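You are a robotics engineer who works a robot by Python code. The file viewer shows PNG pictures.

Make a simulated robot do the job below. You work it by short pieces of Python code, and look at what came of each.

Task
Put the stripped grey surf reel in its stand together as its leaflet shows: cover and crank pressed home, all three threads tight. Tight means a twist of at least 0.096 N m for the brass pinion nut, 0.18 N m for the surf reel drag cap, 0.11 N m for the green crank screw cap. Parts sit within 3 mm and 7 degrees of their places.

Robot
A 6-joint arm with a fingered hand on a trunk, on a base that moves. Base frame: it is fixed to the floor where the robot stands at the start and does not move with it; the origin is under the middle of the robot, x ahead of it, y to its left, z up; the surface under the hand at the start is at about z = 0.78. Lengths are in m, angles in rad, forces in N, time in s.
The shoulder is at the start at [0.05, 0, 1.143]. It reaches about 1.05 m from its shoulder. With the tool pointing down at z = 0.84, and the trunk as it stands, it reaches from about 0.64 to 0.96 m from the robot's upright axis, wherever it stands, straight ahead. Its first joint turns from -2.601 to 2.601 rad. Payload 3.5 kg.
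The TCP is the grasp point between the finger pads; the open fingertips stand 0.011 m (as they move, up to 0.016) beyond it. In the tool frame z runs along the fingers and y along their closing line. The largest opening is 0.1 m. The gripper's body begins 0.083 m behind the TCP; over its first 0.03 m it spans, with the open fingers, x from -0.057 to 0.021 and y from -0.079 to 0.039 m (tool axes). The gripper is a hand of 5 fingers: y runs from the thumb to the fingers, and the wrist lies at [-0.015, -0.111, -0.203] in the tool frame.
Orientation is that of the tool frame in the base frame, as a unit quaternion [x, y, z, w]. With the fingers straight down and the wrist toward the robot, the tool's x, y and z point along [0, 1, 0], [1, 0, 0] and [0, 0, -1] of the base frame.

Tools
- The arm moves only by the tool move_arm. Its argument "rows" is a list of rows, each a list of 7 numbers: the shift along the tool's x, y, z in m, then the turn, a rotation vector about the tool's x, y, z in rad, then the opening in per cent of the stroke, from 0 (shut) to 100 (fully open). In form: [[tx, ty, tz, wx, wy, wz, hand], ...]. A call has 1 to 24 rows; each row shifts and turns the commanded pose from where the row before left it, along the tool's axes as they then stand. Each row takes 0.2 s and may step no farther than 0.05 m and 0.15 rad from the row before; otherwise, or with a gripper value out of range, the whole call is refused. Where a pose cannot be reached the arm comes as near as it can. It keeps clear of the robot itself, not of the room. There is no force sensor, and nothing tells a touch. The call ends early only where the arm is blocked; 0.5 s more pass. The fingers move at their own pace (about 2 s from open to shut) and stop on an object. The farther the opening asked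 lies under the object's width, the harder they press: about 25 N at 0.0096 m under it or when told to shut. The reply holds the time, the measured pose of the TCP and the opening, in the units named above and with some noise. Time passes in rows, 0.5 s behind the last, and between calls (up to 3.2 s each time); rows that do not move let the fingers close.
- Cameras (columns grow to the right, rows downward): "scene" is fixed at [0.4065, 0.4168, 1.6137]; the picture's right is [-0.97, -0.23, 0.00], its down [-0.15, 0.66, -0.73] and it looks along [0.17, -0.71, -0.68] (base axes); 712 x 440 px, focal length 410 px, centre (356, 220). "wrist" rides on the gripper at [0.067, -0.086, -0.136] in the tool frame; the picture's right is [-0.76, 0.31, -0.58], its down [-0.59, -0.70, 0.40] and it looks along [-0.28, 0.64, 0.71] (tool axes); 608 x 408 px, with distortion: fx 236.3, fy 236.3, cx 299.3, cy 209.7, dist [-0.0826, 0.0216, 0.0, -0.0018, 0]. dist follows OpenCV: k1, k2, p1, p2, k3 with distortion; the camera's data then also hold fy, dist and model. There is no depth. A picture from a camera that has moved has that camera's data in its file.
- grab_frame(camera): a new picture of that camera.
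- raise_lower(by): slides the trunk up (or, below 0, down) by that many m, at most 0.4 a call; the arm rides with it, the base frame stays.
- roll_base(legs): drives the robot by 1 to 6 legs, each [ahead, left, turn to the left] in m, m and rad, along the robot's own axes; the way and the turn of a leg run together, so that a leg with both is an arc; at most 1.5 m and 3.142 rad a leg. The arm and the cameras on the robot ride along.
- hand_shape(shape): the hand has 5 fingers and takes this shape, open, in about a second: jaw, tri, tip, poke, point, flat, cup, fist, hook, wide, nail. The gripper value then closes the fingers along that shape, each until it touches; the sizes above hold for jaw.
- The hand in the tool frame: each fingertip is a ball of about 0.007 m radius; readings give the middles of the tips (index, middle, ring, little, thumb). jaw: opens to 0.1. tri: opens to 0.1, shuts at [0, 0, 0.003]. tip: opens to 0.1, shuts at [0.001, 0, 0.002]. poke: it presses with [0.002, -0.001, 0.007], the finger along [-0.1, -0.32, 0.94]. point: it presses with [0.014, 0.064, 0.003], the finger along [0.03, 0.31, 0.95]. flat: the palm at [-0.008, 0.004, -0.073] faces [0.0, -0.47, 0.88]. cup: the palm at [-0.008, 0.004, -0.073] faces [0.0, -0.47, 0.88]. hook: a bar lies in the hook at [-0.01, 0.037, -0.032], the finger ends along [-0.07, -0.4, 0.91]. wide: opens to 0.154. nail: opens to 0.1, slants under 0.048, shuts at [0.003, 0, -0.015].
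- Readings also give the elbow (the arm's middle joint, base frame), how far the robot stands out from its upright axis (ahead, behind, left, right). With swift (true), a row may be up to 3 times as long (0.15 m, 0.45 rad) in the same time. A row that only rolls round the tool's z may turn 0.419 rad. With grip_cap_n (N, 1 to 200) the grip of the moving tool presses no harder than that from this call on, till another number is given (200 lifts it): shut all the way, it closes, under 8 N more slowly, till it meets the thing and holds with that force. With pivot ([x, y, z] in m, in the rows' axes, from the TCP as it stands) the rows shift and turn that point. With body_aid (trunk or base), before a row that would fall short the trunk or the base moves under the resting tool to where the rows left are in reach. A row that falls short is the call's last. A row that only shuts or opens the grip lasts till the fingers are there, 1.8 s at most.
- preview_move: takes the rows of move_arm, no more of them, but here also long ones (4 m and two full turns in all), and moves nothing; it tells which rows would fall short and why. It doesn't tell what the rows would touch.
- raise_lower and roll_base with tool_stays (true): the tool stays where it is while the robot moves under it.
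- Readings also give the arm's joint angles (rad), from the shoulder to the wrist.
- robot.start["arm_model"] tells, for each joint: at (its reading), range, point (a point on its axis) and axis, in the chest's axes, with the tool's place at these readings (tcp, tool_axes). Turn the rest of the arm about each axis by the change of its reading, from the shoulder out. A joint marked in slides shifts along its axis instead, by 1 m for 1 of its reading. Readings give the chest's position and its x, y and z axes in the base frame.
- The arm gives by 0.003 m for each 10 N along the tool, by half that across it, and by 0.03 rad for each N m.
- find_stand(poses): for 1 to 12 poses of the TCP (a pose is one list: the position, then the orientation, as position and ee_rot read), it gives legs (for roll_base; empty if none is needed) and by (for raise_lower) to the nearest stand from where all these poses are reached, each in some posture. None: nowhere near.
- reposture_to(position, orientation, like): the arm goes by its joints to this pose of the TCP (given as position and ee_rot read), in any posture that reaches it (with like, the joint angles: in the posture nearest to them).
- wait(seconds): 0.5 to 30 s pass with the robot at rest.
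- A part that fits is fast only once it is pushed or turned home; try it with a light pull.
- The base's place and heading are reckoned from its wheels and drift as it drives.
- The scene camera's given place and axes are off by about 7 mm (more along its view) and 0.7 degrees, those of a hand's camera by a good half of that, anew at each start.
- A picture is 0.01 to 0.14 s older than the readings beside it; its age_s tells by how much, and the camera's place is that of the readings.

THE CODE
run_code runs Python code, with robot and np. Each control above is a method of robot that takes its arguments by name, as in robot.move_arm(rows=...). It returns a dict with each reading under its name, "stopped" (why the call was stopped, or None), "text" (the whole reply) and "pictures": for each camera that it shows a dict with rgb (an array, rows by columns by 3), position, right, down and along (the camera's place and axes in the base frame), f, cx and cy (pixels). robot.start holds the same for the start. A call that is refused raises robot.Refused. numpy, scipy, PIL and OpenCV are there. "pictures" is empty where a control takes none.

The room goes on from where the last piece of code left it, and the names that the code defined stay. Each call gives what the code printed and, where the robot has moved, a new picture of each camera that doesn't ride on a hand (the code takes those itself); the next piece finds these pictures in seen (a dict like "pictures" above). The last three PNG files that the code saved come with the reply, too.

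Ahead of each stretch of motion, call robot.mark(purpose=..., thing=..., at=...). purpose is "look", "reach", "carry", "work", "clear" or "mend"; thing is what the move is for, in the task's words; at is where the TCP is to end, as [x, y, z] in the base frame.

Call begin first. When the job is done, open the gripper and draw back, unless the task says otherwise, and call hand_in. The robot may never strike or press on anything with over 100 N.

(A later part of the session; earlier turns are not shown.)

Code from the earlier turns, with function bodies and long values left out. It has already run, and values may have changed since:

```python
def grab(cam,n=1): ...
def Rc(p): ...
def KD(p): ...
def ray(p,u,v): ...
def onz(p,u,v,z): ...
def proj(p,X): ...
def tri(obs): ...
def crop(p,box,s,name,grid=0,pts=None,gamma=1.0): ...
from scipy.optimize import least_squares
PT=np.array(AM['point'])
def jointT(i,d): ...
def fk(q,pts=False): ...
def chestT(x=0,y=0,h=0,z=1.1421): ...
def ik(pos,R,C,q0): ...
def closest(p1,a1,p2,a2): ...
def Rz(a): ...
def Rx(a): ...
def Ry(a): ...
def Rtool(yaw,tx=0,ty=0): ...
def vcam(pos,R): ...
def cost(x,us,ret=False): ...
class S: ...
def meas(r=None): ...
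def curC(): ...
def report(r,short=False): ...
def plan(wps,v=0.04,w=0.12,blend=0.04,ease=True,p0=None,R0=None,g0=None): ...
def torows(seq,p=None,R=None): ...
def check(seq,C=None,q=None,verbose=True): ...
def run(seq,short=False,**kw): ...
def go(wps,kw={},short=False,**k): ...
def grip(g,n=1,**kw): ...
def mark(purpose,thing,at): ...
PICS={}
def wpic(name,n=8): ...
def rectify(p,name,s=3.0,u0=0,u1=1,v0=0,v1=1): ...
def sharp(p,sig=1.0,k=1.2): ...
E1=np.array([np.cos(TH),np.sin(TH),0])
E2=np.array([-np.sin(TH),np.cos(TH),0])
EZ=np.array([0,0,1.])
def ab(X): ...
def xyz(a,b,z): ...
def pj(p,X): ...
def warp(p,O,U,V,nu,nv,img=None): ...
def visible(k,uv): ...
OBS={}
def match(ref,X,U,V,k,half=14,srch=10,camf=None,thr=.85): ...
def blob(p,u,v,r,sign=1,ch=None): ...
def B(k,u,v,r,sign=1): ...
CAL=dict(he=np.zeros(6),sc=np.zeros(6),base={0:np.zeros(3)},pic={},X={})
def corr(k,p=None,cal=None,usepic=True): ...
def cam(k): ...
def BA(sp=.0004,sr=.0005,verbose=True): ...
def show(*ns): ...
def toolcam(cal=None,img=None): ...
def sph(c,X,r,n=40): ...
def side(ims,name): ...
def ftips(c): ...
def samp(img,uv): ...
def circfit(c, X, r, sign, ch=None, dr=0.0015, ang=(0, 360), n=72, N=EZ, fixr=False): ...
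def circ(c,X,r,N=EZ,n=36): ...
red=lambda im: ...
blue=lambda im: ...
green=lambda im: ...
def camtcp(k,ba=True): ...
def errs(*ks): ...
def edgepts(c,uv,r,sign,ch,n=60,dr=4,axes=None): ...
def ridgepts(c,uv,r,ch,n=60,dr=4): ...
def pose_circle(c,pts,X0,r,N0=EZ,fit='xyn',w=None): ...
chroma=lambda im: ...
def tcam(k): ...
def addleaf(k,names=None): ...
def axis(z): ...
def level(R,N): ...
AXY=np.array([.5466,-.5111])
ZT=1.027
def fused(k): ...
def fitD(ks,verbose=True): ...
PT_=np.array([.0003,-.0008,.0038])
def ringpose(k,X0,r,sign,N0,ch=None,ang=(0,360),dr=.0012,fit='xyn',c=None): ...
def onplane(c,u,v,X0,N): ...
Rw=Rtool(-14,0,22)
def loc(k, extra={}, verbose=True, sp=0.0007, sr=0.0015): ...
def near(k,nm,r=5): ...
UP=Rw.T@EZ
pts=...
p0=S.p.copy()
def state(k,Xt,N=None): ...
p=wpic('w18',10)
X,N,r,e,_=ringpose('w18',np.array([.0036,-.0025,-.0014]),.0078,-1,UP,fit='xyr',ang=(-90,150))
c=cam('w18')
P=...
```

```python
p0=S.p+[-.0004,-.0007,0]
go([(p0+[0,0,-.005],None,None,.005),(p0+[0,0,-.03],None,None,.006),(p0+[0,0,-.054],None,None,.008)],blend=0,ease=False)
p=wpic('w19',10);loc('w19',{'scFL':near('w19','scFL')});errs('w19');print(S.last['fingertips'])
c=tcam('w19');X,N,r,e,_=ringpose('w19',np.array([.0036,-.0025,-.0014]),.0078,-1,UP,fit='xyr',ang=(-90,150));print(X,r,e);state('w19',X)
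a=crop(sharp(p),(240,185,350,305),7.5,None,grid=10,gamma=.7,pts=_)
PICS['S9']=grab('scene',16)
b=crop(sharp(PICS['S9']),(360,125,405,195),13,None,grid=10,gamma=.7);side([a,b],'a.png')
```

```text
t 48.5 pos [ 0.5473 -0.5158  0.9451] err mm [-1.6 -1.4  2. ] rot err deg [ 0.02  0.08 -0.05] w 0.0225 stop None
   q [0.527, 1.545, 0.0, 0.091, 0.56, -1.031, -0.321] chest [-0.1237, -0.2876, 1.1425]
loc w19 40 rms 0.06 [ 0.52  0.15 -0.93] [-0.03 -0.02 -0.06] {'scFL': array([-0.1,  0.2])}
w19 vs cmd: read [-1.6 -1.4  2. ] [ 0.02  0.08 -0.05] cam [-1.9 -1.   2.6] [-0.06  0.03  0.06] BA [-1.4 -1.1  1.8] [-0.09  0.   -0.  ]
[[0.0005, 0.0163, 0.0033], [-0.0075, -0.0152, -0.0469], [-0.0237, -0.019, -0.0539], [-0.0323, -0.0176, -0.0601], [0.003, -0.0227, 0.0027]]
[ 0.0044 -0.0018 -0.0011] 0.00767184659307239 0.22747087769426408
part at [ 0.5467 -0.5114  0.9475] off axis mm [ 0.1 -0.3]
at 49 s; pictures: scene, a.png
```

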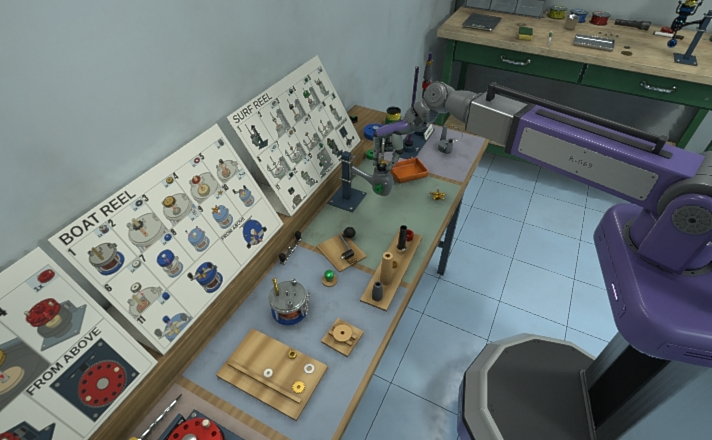

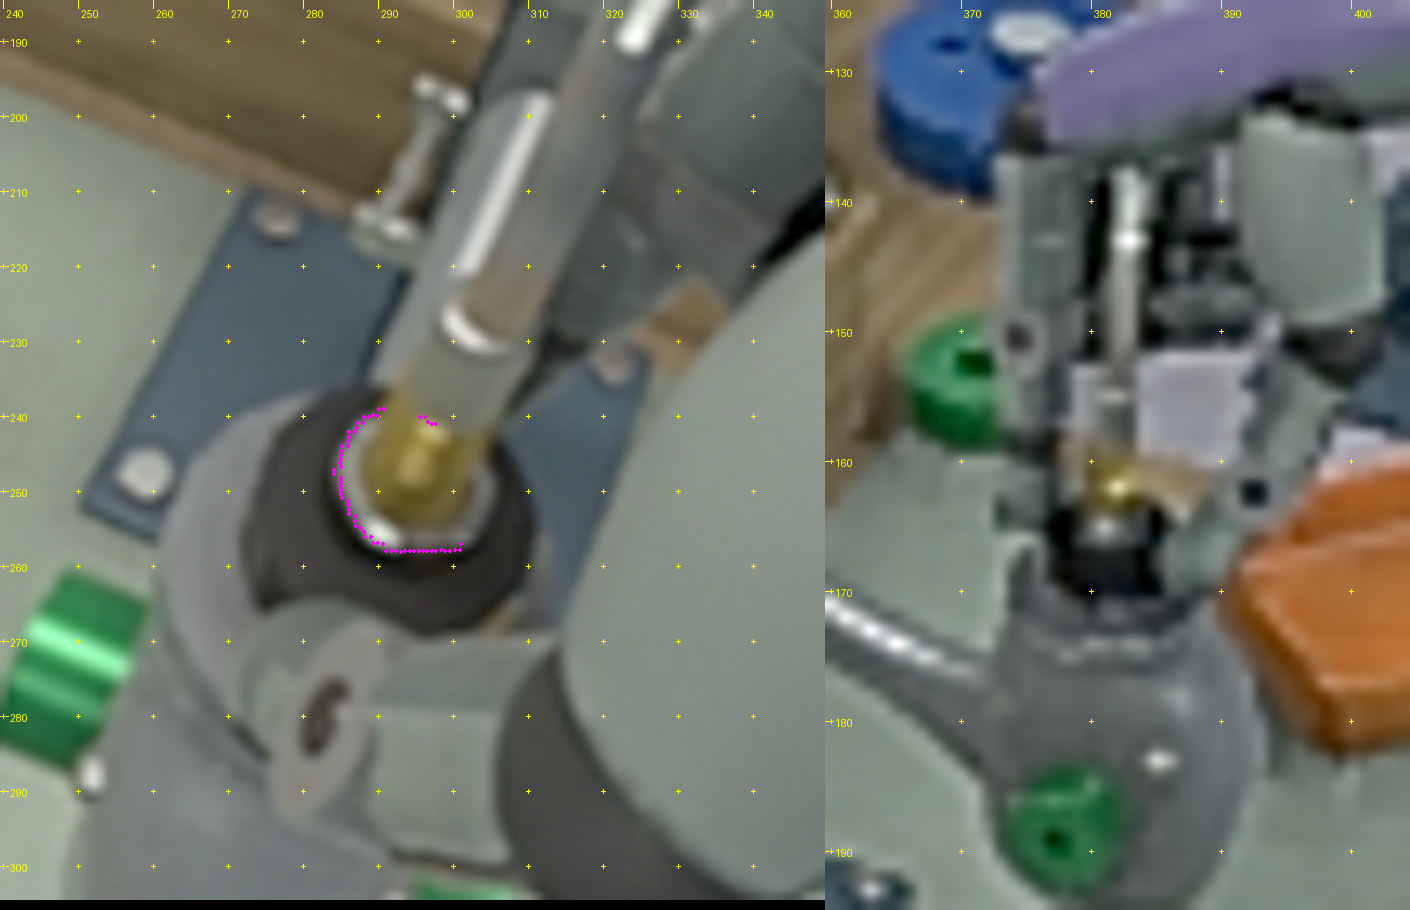

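```python
mark('clear','clutch',S.p)
run([(S.p+[0,0,.002],S.R,50)],True);grip(50,1)
p=wpic('w20',10);loc('w20',{'scFL':near('w20','scFL')});errs('w20');print(S.last['fingertips'])
c=cam('w20')
a=crop(sharp(p),(240,195,350,305),7.5,None,grid=10,gamma=.7,pts=np.r_[circ(c,axis(.944),.0078),circ(c,axis(.927),.021)])
PICS['S9']=grab('scene',16)
b=crop(sharp(PICS['S9']),(360,125,405,195),13,None,grid=10,gamma=.7);side([a,b],'a.png')
```

```text
t 49.3 pos [ 0.547  -0.5161  0.9452] err mm [-1.9 -1.7  0.1] rot err deg [-0.16 -0.06 -0.08] w 0.0298 stop None
t 50.1 pos [ 0.547  -0.516   0.9452] err mm [-1.9 -1.6  0.1] rot err deg [-0.16 -0.06 -0.08] w 0.0552 stop None
loc w20 40 rms 0.06 [ 0.63  0.3  -1.1 ] [-0.04 -0.02 -0.06] {'scFL': array([-0.1,  0.1])}
w20 vs cmd: read [-1.9 -1.6  0.1] [-0.16 -0.06 -0.08] cam [-2.2 -1.2  0.7] [-0.07  0.1   0.04] BA [-1.6 -1.1 -0.3] [-0.11  0.08 -0.02]
[[-0.0003, 0.032, 0.0039], [-0.0085, -0.0141, -0.0356], [-0.0242, -0.0163, -0.0397], [-0.0332, -0.0158, -0.0498], [-0.0004, -0.0336, 0.0038]]
at 50 s; pictures: scene, a.png
```

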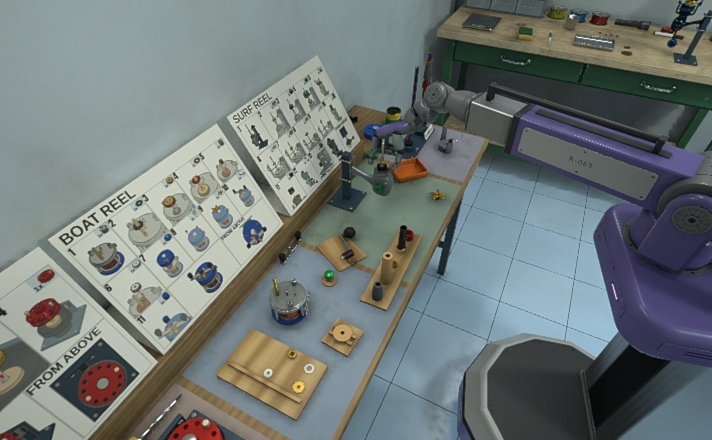

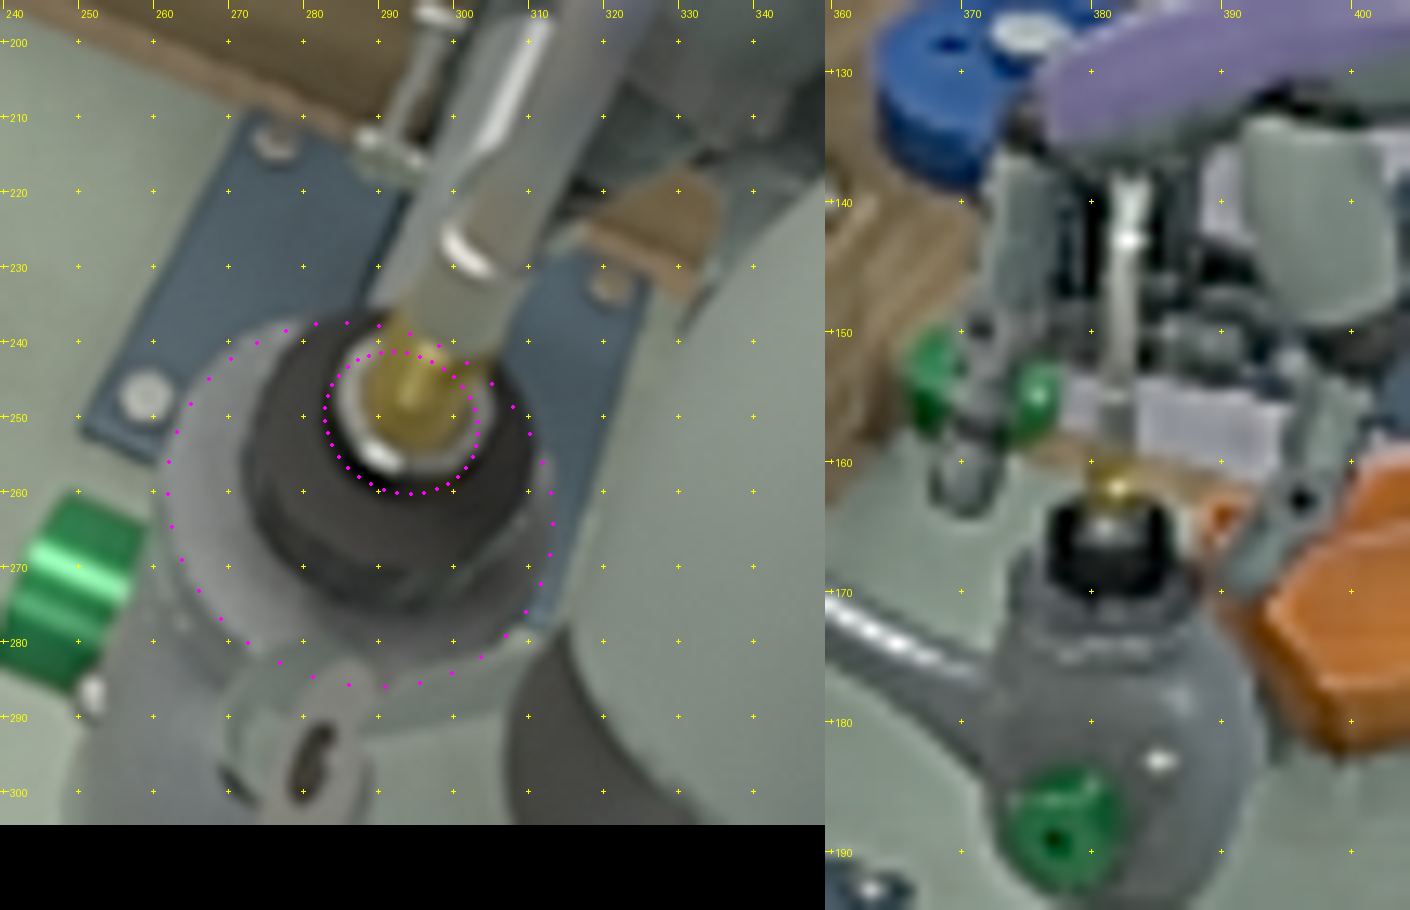

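```python
ims=[]
c=cam('w20');print(circfit(c,axis(.948),.0078,-1,ang=(60,300)))
for z in(.929,.931,.933): print(z,circfit(c,axis(z),.014,1,ang=(100,230),fixr=True))
P=np.r_[circ(c,axis(.931),.014),circ(c,axis(.942),.014),circ(c,axis(.948),.0078)]
ims.append(crop(sharp(PICS['w20']),(262,228,318,288),12,None,pts=P,gamma=.5))
c=cam('w14');X=np.array([.3374,-.724,.7944])
P=np.r_[circ(c,X-[0,0,.017],.014),circ(c,X-[0,0,.006],.014),circ(c,X,.0078)]
ims.append(crop(sharp(PICS['w14']),(265,228,321,288),12,None,pts=P,gamma=.5))
side(ims,'a.png')
rectify(sharp(PICS['w1'],1.1,1.8),'b.png',9,.2,.85,.58,.92)
```

```text
(array([ 0.5466, -0.5115,  0.948 ]), np.float64(0.0076909645548541026), np.float64(0.00018979538464197038))
0.929 (array([ 0.5462, -0.5125,  0.929 ]), np.float64(0.014), np.float64(0.00022341983650685468))
0.931 (array([ 0.5454, -0.512 ,  0.931 ]), np.float64(0.014), np.float64(0.00021989471580837922))
0.933 (array([ 0.545 , -0.5113,  0.933 ]), np.float64(0.014), np.float64(0.0001944415084291929))
at 50 s; pictures: a.png
```

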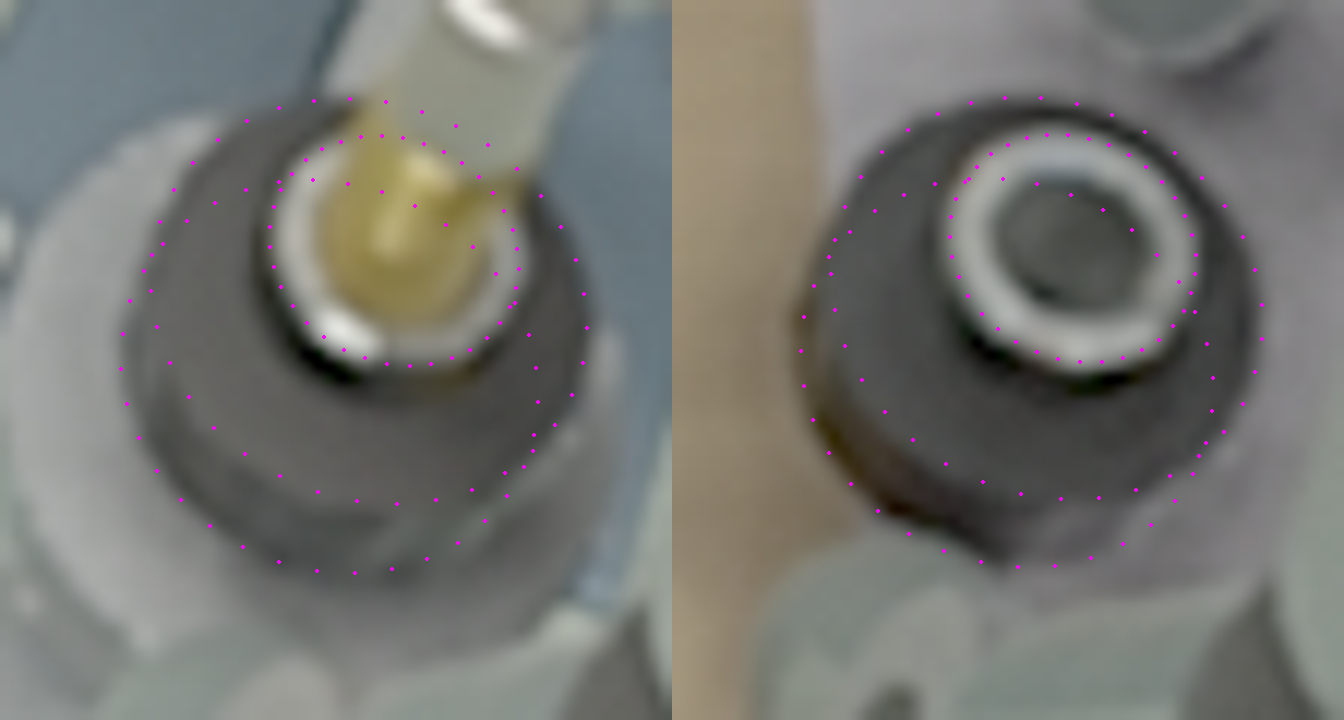

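```python
rectify(sharp(PICS['w1'],1.1,1.8),'b.png',5.5,.2,.82,.58,.92)
a=crop(sharp(PICS['w13']),(220,0,300,130),7,None,grid=10);b=crop(sharp(PICS['w2']),(180,325,260,408),9,None,grid=10);side([a,b],'a.png')
OBS['cover']['w13']=np.array([258.4,99.7]);BA(.0007,.0015,False);show('cover')
for nm,o in[('blockTopFrontR',[('w13',252,56),('w2',235,359),('S',363.3,141.5)]),('leafBR',[('w13',242,50),('w2',232.3,345.5),('S',360.3,140)]),('rodAtop',[('S',416.5,66.5),('w0',401,298.5)])]:
    X,e=tri([(cam(k),u,v) for k,u,v in o]);print(nm,X,ab(X),e)
c=cam('w13')
for nm,u,v,z in[('trayfar',226,123,.805),('trayR',288,163,.805),('trayL',176,146,.805),('traynear',242,197,.805),('blockfoot',248,98,.78),('plateFarL',284.5,132,.785),('rodbase',325,145,.80),('blue',329,93,.80)]: print(nm,ab(onz(c,u,v,z)))
```

```text
cover [ 0.6221 -0.7781  0.7968] ab [ 0.7918 -0.6045] sd [1.1 1.  1.4] {'w0': (0.3, 0.5), 'S': (0.2, 0.0), 'w1': (-0.2, -0.2), 'w2': (-0.1, -0.1), 'w13': (0.1, -0.0)}
blockTopFrontR [ 0.65   -0.7675  0.8472] [ 0.8164 -0.5875  0.8472] [array([-0.73,  2.77]), array([-0.52, -1.66]), array([ 0.4 , -1.29])]
leafBR [ 0.6601 -0.7552  0.8546] [ 0.8232 -0.5731  0.8546] [array([ 0.11, -0.16]), array([-0.43,  0.72]), array([-0.28, -0.1 ])]
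rodAtop [ 0.5044 -0.845   1.0828] [ 0.6938 -0.6979  1.0828] [array([0.13, 0.37]), array([ 0.7 , -0.31])]
trayfar [ 0.7031 -0.5593  0.805 ]
trayR [ 0.6378 -0.6361  0.805 ]
trayL [ 0.6474 -0.5084  0.805 ]
traynear [ 0.5797 -0.5823  0.805 ]
blockfoot [ 0.8228 -0.5891  0.78  ]
plateFarL [ 0.73   -0.6443  0.785 ]
rodbase [ 0.6908 -0.6975  0.8   ]
blue [ 0.8586 -0.7411  0.8   ]
at 50 s; pictures: b.png, a.png
```

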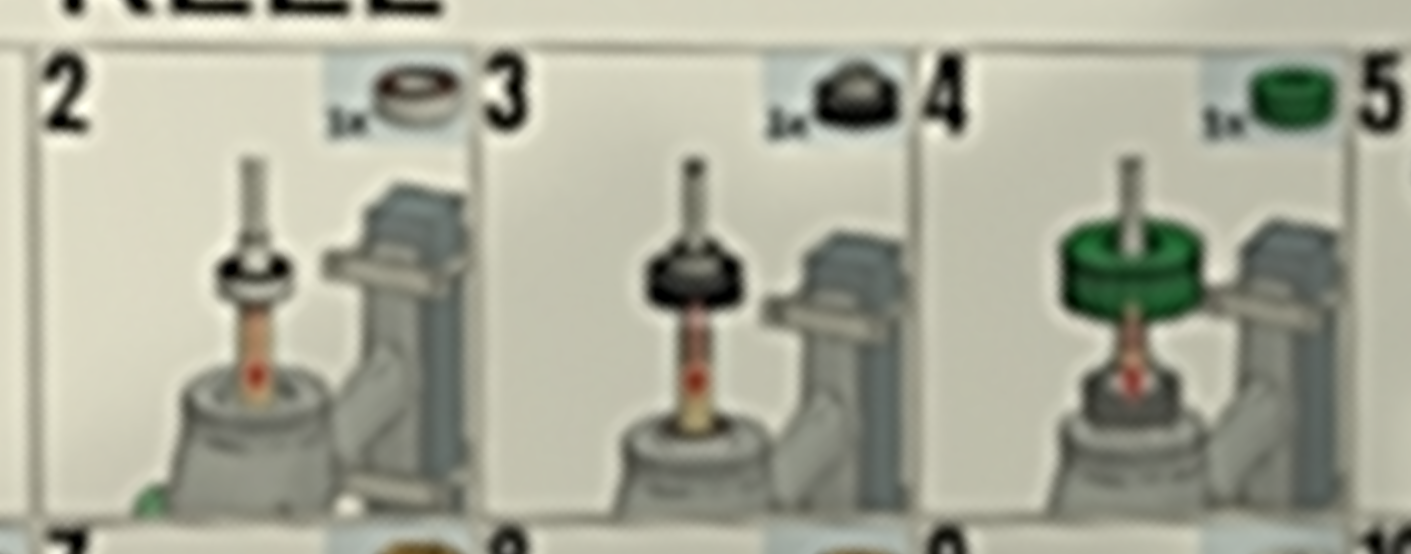

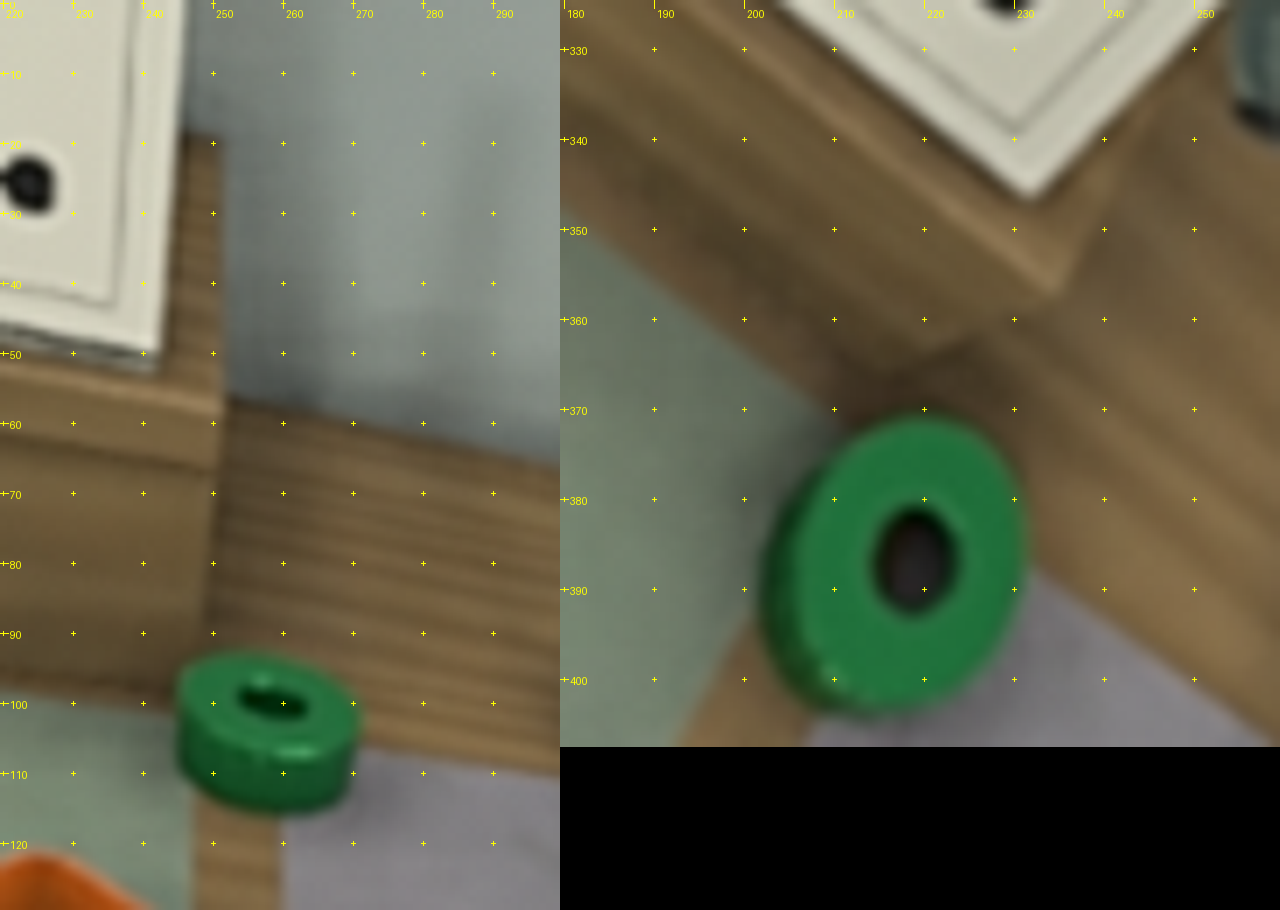

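```python
def handS(g,shape='tip'):
    w=g/2000.;L=[]
    def seg(nm,a,b,r,n=3):
        for t in np.linspace(0,1,n): L.append((nm,np.array(a)*(1-t)+np.array(b)*t,r))
    if shape=='nail' and g<48:
        ti=(.0025,w+.007,-.0143);tt=(.0025,-w-.008,-.0143);pip=(.005,w+.032,-.048);ip=(.002,-w-.034,-.017);mcp=(.002,-w*.6-.045,-.052)
    else:
        ti=(0,w+.007,.003);tt=(0,-w-.008,.003);pip=(.004,w*.7+.018,-.042);ip=(0,-w*.9-.022,-.017);mcp=(.002,-w*.5-.04,-.048)
    seg('index',ti,pip,.008,5);seg('index',pip,(.008,.028,-.08),.009,4)
    seg('thumb',tt,ip,.008);seg('thumb',ip,mcp,.01,4);seg('thumb',mcp,(.002,-.038,-.085),.016,4)
    if shape in('tip','nail'): cur=[(-.010,-.012,-.033,.033,-.034),(-.026,-.016,-.04,.03,-.038),(-.04,-.016,-.049,.022,-.048)]
    elif shape=='tri': cur=[(-.026,-.016,-.04,.03,-.038),(-.04,-.016,-.049,.022,-.048)];seg('middle',(-.011,w+.007,.003),(-.011,w*.7+.018,-.042),.008,5)
    else:
        cur=[]
        for x,z in((-.011,.004),(-.028,0),(-.043,-.015)): seg('fingers',(x,w+.007,z),(x,w*.7+.018,-.042),.008,5);seg('fingers',(x,w*.7+.018,-.042),(x,.028,-.08),.009,3)
    for x,y,z,y2,z2 in cur: seg('curled',(x,y,z),(x-.002,y2,z2),.009,4);seg('curled',(x-.002,y2,z2),(x-.004,.025,-.08),.009,3)
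    for x in(-.043,-.018,.007): seg('palm',(x,.02,-.085),(x,-.045,-.125),.015,5)
    L.append(('flange',np.array([-.015,-.066,-.143]),.04));L.append(('flange',np.array([-.015,-.09,-.175]),.04));L.append(('wrist',np.array([-.015,-.111,-.203]),.052))
    L.append(('camera',np.array([.071,-.095,-.146]),.022))
    return [l[0] for l in L],np.array([l[1] for l in L]),np.array([l[2] for l in L])
def dcyl(P,a,b,r,z0,z1):
    dr=np.hypot(P[:,0]-a,P[:,1]-b)-r;dz=np.maximum(z0-P[:,2],P[:,2]-z1);return np.hypot(np.maximum(dr,0),np.maximum(dz,0))+np.minimum(np.maximum(dr,dz),0)
def dbox(P,lo,hi):
    d=np.maximum(np.array(lo)-P,P-np.array(hi));return np.linalg.norm(np.maximum(d,0),axis=1)+np.minimum(d.max(1),0)
def dcap(P,A,B,r):
    A=np.array(A);B=np.array(B);t=np.clip((P-A)@(B-A)/((B-A)@(B-A)),0,1);return np.linalg.norm(P-A-t[:,None]*(B-A),axis=1)-r
def dleaf(P):
    Q=P-np.array([.823,0,.855]);Q=np.c_[Q[:,0]*.866-Q[:,2]*.5,Q[:,1],Q[:,0]*.5+Q[:,2]*.866];return dbox(Q,(0,-.573,0),(.1,1,.305))
RA,RB=.6539,-.3635
ENV=dict(table=lambda P:dbox(P,(.46,-.93,.7),(1.04,1.5,.779)),wall=lambda P:1.04-P[:,0],shelf=lambda P:dbox(P,(.815,-.588,.7),(1.04,1.5,.852)),leaf=dleaf,
 rodA=lambda P:np.minimum(dcyl(P,.693,-.698,.007,.78,1.09),dcyl(P,.693,-.698,.022,.78,.82)),rodB=lambda P:dcyl(P,.69,-.815,.018,.78,1.09),
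 shaft=lambda P:dcyl(P,RA,RB,.0035,.92,1.028),body=lambda P:np.minimum(dcyl(P,RA-.006,RB,.032,.84,.905),dcyl(P,RA,RB,.023,.84,.927)),
 post=lambda P:np.minimum(dbox(P,(.745,RB-.012,.78),(.777,RB+.012,.945)),dbox(P,(.735,RB-.025,.85),(.785,RB+.025,.925))),stem=lambda P:dcap(P,(.67,RB,.89),(.745,RB,.905),.01),
 tray=lambda P:dcyl(P,.642,-.572,.065,.78,.805),boat=lambda P:np.minimum(dcyl(P,.692,.06,.047,.78,.858),dcyl(P,.72,.059,.004,.78,.897)),
 cork=lambda P:dbox(P,(.49,-.29,.78),(.535,.0,.90)),blue=lambda P:dcyl(P,.845,-.73,.047,.78,.82))
def clear(seq,shape='tip',skip=(),top=5,C=None,verbose=True):
    C=curC() if C is None else C;sh=(C@np.r_[PT[1],1])[:3];res={}
    for i,(p,R,g) in enumerate(seq):
        nm,P,r=handS(g,shape);W=p+P@R.T;wr=p+R@np.array([-.015,-.111,-.203]);d=(sh-wr)/np.linalg.norm(sh-wr)
        F=np.array([wr+d*t for t in(.05,.1,.14,.18,.22,.27,.32,.4)]);W=np.r_[W,F];r=np.r_[r,[.045,.05,.062,.062,.062,.07,.07,.07]];nm=nm+['forearm']*8
        A=np.c_[W@E1,W@E2,W[:,2]]
        for k,f in ENV.items():
            if k in skip: continue
            dd=f(A)-r;j=dd.argmin()
            if k not in res or dd[j]<res[k][0]: res[k]=(dd[j],nm[j],i)
    o=sorted(res.items(),key=lambda x:x[1][0])
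    if verbose: print('  clear:',', '.join('%s %.0f(%s@%d)'%(k,v[0]*1e3,v[1],v[2]) for k,v in o[:top]))
    return o
Xv=np.r_[CAL['X']['cover'][:2],.7885]
for yaw in(-45,-55,-65,-75):
    R=Rtool(yaw,0,22);print(yaw);clear([(Xv-R@PT_,R,60)],top=7)
Rv=Rtool(-62,0,22)
wps=[(S.p+xyz(0,-.055,.004),S.R,55),(xyz(.75,-.55,.90),Rtool(-55,0,22),60),(Xv+[0,0,.045]-Rv@PT_,Rv,60,.025)]
seq=plan(wps,blend=.05);check(seq);clear(seq,top=7)
```

```text
-45
  clear: table 2(index@0), rodA 21(flange@0), shelf 28(index@0), tray 29(thumb@0), blue 32(curled@0), leaf 57(index@0), rodB 122(palm@0)
-55
  clear: table 2(index@0), tray 30(thumb@0), rodA 31(palm@0), shelf 34(index@0), blue 37(curled@0), leaf 61(palm@0), rodB 125(palm@0)
-65
  clear: table 2(index@0), tray 33(thumb@0), rodA 37(palm@0), shelf 38(index@0), blue 40(index@0), leaf 63(palm@0), post 118(camera@0)
-75
  clear: table 2(index@0), tray 33(curled@0), shelf 34(thumb@0), rodA 36(palm@0), blue 41(index@0), leaf 59(thumb@0), post 110(camera@0)
n 13 max ik err 0.0 qmin [ 0.56  1.4   0.    0.1   0.04 -1.08 -0.39] qmax [ 0.66  1.55  0.    0.24  0.6  -0.66  0.53] max dq 0.15
  clear: body 14(thumb@0), shelf 19(index@10), shaft 26(thumb@0), leaf 34(index@9), rodA 35(palm@12), stem 36(index@0), post 41(index@0)
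at 50 s; pictures: none, as the robot has not moved
```

```python
mark('reach','cover',Xv-Rv@PT_)
wps=[(S.p+xyz(0,-.055,.004),S.R,55),(xyz(.745,-.56,.90),Rtool(-55,0,22),60),(Xv+[0,0,.04]-Rv@PT_,Rv,60,.025)]
go(wps,blend=.05)
print(S.last['fingertips'])
p=wpic('w21',10);loc('w21');errs('w21')
crop(p,(0,0,608,408),2,'a.png')
c=cam('w21');X=CAL['X']['cover']
crop(sharp(p),(230,200,350,320),8,'b.png',grid=10,gamma=.7,pts=np.r_[circ(c,X,.0215),circ(c,X,.0085)])
```

```text
t 53.2 pos [ 0.619  -0.78    0.8319] err mm [-1.9 -0.4 -0. ] rot err deg [ 0.22 -0.17  0.21] w 0.0596 stop None
   q [0.66, 1.393, 0.0, 0.243, 0.054, -0.656, 0.518] chest [-0.1233, -0.2884, 1.1424]
[[-0.0002, 0.0351, 0.0039], [-0.0086, -0.0117, -0.0325], [-0.0242, -0.0163, -0.0397], [-0.0329, -0.0155, -0.0488], [0.0004, -0.0377, 0.0032]]
loc w21 6 rms 0.37 [ 0.54  0.52 -0.2 ] [-0.03  0.04  0.  ] {}
w21 vs cmd: read [-1.9 -0.4 -0. ] [ 0.22 -0.17  0.21] cam [-1.4 -0.2  0.1] [ 0.22 -0.23  0.11] BA [-1.   0.3 -0. ] [ 0.19 -0.18  0.11]
at 53 s; pictures: scene, a.png, b.png
```

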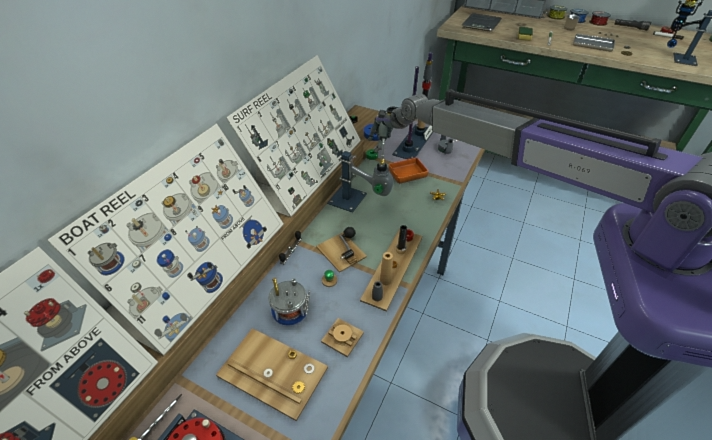

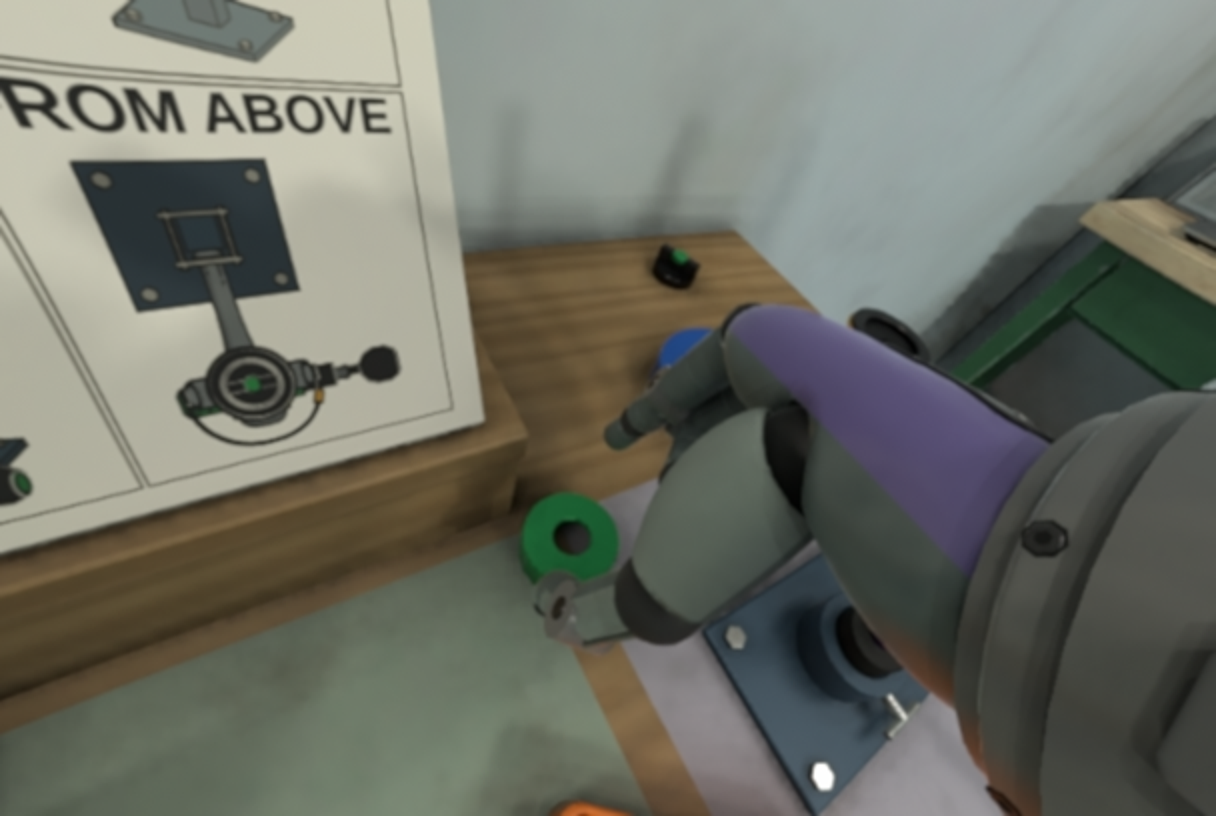

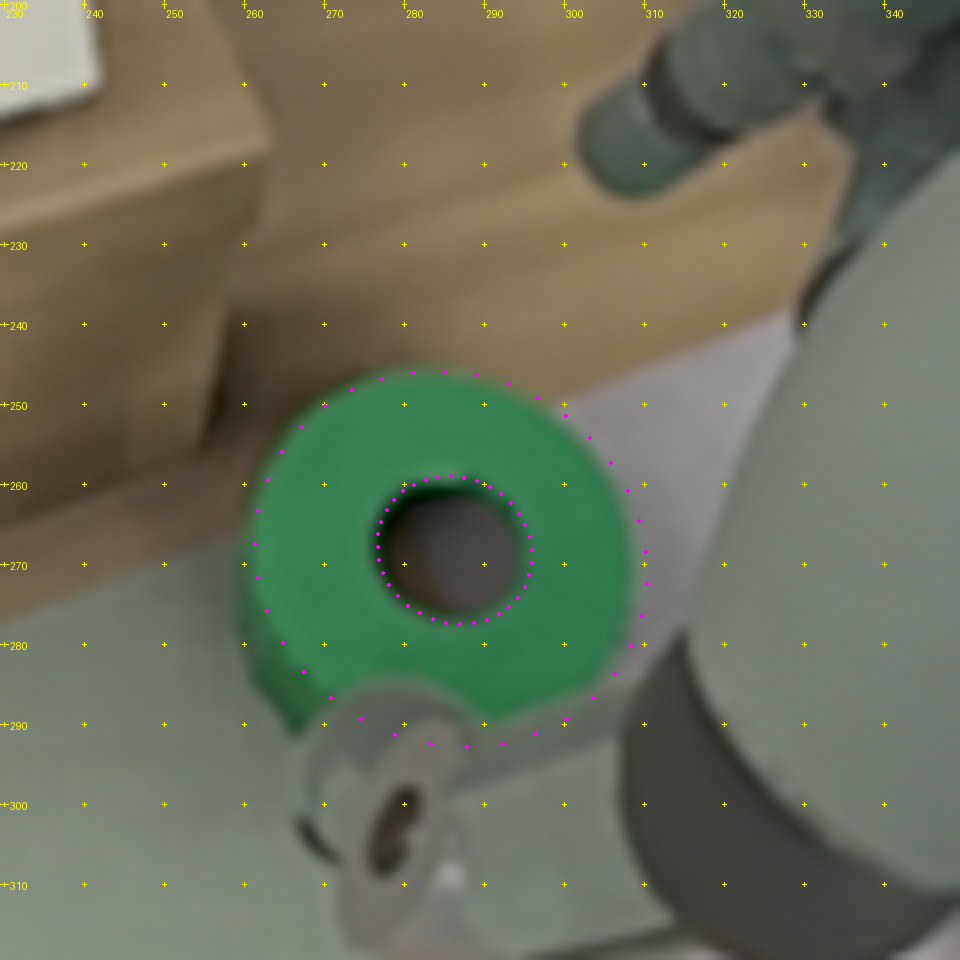

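```python
c=cam('w21');X,r,e=circfit(c,CAL['X']['cover'],.0085,1,ch=green);print(X,r,e)
off=camtcp('w21')[0]-PICS['w21']['cp']
Xv=np.r_[X[:2],.7895]
go([(Xv-Rv@PT_-off,Rv,56)],v=.014)
grip(0,1,grip_cap_n=18)
print(S.last['fingertips'])
wpic('w22',8)
mark('carry','cover',axis(.94))
go([(S.p+[0,0,.035],)],v=.012,ease=False)
print(S.last['fingertips'])
wpic('w23',8);errs('w22','w23')
side([crop(sharp(PICS[k]),(255,205,335,305),8,None,grid=10,gamma=.7) for k in('w22','w23')],'a.png')
rectify(sharp(PICS['w21'],1.1,1.),'b.png',13,.76,1.02,-.02,.32)
```

```text
[ 0.6223 -0.7775  0.7968] 0.008017666647482529 0.00024404374358024075
t 54.5 pos [ 0.6214 -0.7781  0.7921] err mm [-0.8  1.1 -0.9] rot err deg [ 0.19 -0.06  0.21] w 0.0563 stop None
   q [0.656, 1.34, 0.0, 0.25, 0.054, -0.602, 0.518] chest [-0.1233, -0.2884, 1.1425]
t 56.3 pos [ 0.6211 -0.7784  0.7921] err mm [-1.1  0.8 -0.9] rot err deg [ 0.19 -0.06  0.21] w 0.0314 stop None
[[-0.0002, 0.0199, 0.004], [-0.0086, -0.0152, -0.0388], [-0.0231, -0.0181, -0.0467], [-0.031, -0.017, -0.0556], [0.0004, -0.0301, 0.0038]]
t 57.3 pos [ 0.6199 -0.7789  0.8281] err mm [-2.3  0.3  0.1] rot err deg [ 0.09 -0.09  0.19] w 0.0323 stop None
   q [0.658, 1.388, 0.0, 0.243, 0.052, -0.649, 0.522] chest [-0.1233, -0.2884, 1.1424]
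[[-0.0002, 0.0199, 0.004], [-0.0074, -0.0154, -0.0484], [-0.0229, -0.0199, -0.0546], [-0.0323, -0.0174, -0.0625], [-0.0001, -0.0316, 0.0035]]
w22 vs cmd: read [-1.1  0.8 -0.9] [ 0.19 -0.06  0.21] cam [-0.4  0.3 -0.7] [ 0.17 -0.09  0.23] BA [-0.4  0.3 -0.7] [ 0.17 -0.09  0.23]
w23 vs cmd: read [-2.3  0.3  0.1] [ 0.09 -0.09  0.19] cam [-1.7 -1.1 -0. ] [ 0.12 -0.14  0.19] BA [-1.7 -1.1 -0. ] [ 0.12 -0.14  0.19]
at 57 s; pictures: scene, a.png, b.png
```

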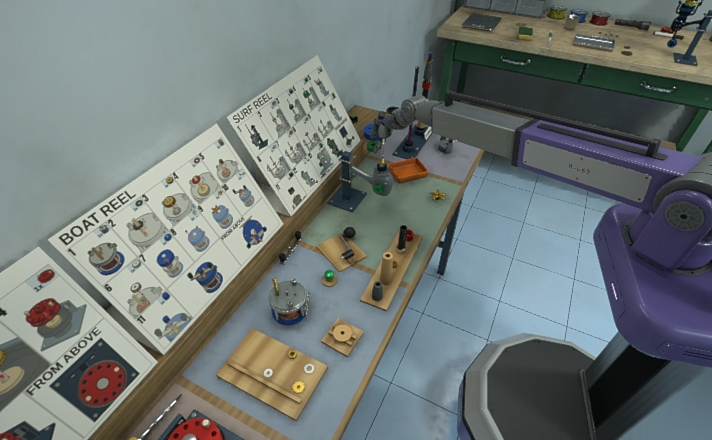

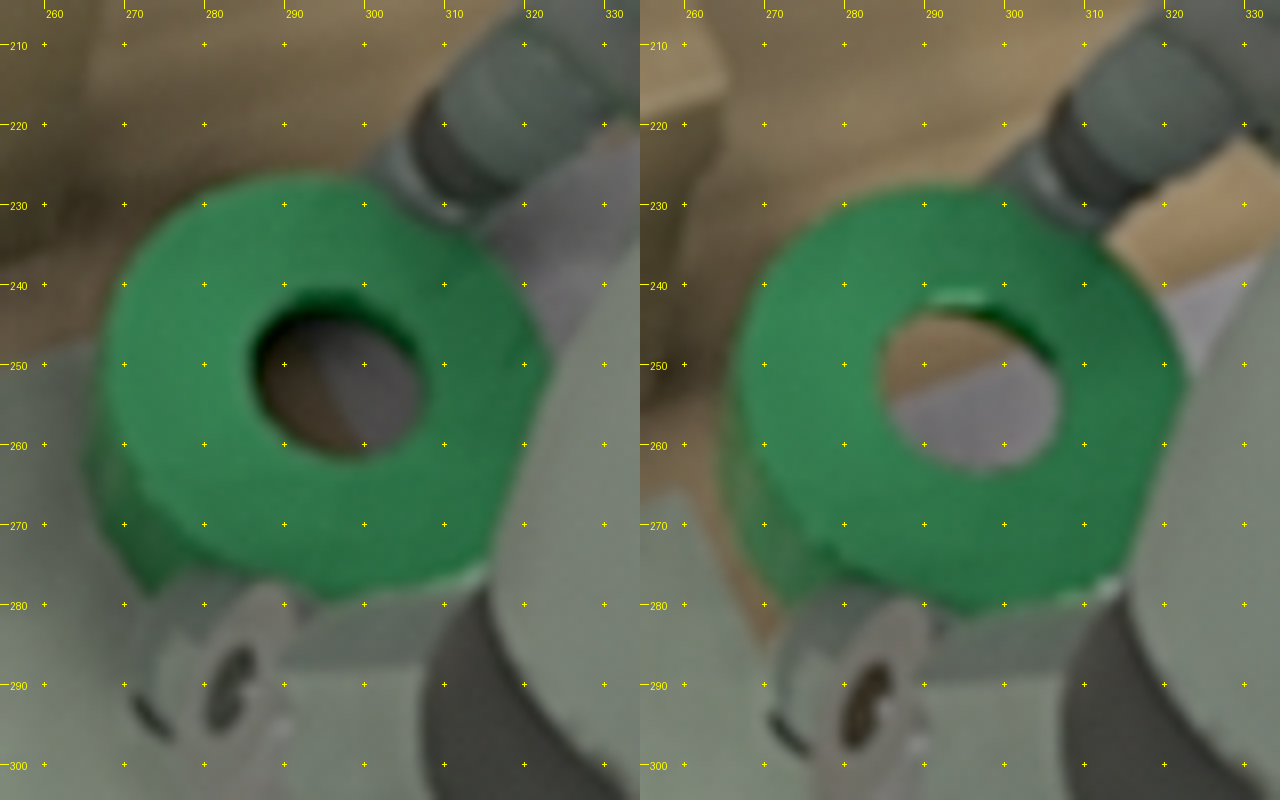

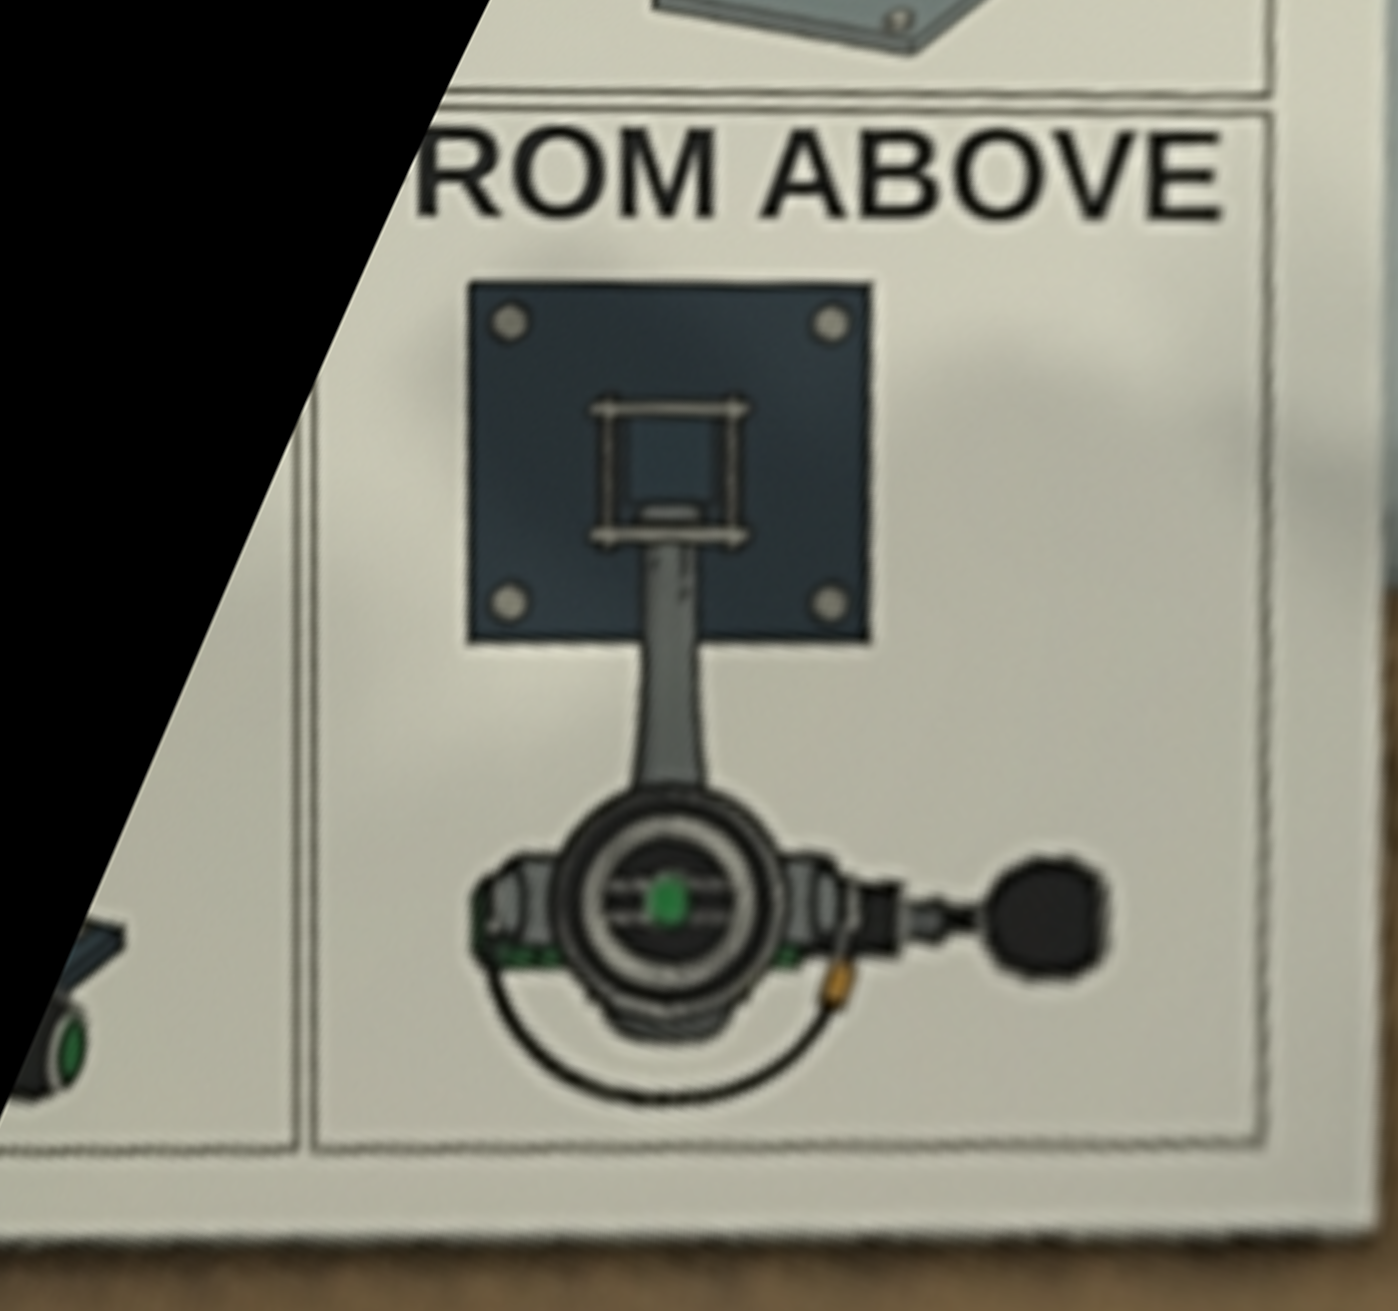

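```python
def coverpose(k,z,X0=None,N0=None):
    c=tcam(k);N0=UPv if N0 is None else N0
    X0=np.array([.0033,-.005,z]) if X0 is None else X0
    g=lambda im:(im[...,1]-(im[...,0]+im[...,2])/2)/(im.sum(2)+100)
    X,N,r,e,pts=ringpose(k,X0,.021,-1,N0,ch=g,fit='xyr',ang=(20,130),dr=.002)
    return X,N,r,e,pts
UPv=Rv.T@EZ
gch=lambda im:(im[...,1]-(im[...,0]+im[...,2])/2)/(im.sum(2)+100)
for k in('w22','w23'):
    c=tcam(k);X0=onplane(c,296.3,252,np.array([.003,-.003,-.003]),UPv)
    X,N,r,e,pts=ringpose(k,X0,.008,1,UPv,ch=gch,fit='xynr',ang=(150,390));print(k,X,N,r,e)
    X,N,r,e,pts=ringpose(k,X0,.008,1,UPv,ch=gch,fit='xynr',ang=(0,360));print(k,X,N,r,e)
PV=np.array([.0002,-.0045,.0038]);Rw=Rtool(-14,0,22)
wps=[(S.p+xyz(-.03,.01,.10),Rtool(-55,0,22)),(axis(ZT+.06)+xyz(.02,-.08,0)-Rw@PV,Rtool(-22,0,22)),(axis(ZT+.055)-Rw@PV,Rw),(axis(ZT+.02)-Rw@PV,Rw,None,.012)]
seq=plan(wps,blend=.05);clear([(p,R,42) for p,R,g in seq],top=6)
run(seq)
print(S.last['fingertips'])
p=wpic('w24',12);loc('w24',{'scFL':near('w24','scFL')});errs('w24')
a=crop(sharp(p),(240,205,340,315),8,None,grid=10,gamma=.7)
PICS['S9']=grab('scene',16)
b=crop(sharp(PICS['S9']),(360,115,405,180),13,None,grid=10,gamma=.7);side([a,b],'a.png')
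```

```text
w22 [ 0.0026 -0.0045 -0.0032] [ 0.3783  0.1607 -0.9116] 0.007631662610372403 0.13234064239271442
w22 [ 0.0025 -0.0046 -0.0032] [ 0.3697  0.1345 -0.9194] 0.007625730594151004 0.16142663615160416
w23 [ 0.0032 -0.0056 -0.0029] [ 0.392   0.2048 -0.8969] 0.008696492058135398 0.18708982703310312
w23 [ 0.0032 -0.0058 -0.0029] [ 0.3867  0.1513 -0.9097] 0.008639154652662828 0.18565559806434878
  clear: shaft 21(thumb@14), shelf 28(index@0), rodA 31(palm@2), leaf 46(index@0), table 58(index@0), blue 63(index@0)
t 60.8 pos [ 0.5492 -0.5121  1.0517] err mm [-1.4  1.6  1.3] rot err deg [-0.15 -0.03 -0.24] w 0.0318 stop None
   q [0.522, 1.731, 0.0, 0.096, 0.508, -1.187, -0.208] chest [-0.1235, -0.2879, 1.1425]
[[-0.0002, 0.0199, 0.004], [-0.0081, -0.0158, -0.0486], [-0.0236, -0.019, -0.054], [-0.0324, -0.0171, -0.0624], [0.0024, -0.0303, 0.0029]]
loc w24 47 rms 0.14 [ 0.48 -1.13 -0.07] [ 0.21 -0.09  0.2 ] {'scFL': array([-0.2, -0.1])}
w24 vs cmd: read [-1.4  1.6  1.3] [-0.15 -0.03 -0.24] cam [-2.4 -0.7  0. ] [-0.28 -0.04 -0.13] BA [-1.5 -1.  -0. ] [-0.07 -0.13  0.07]
at 61 s; pictures: scene, a.png
```

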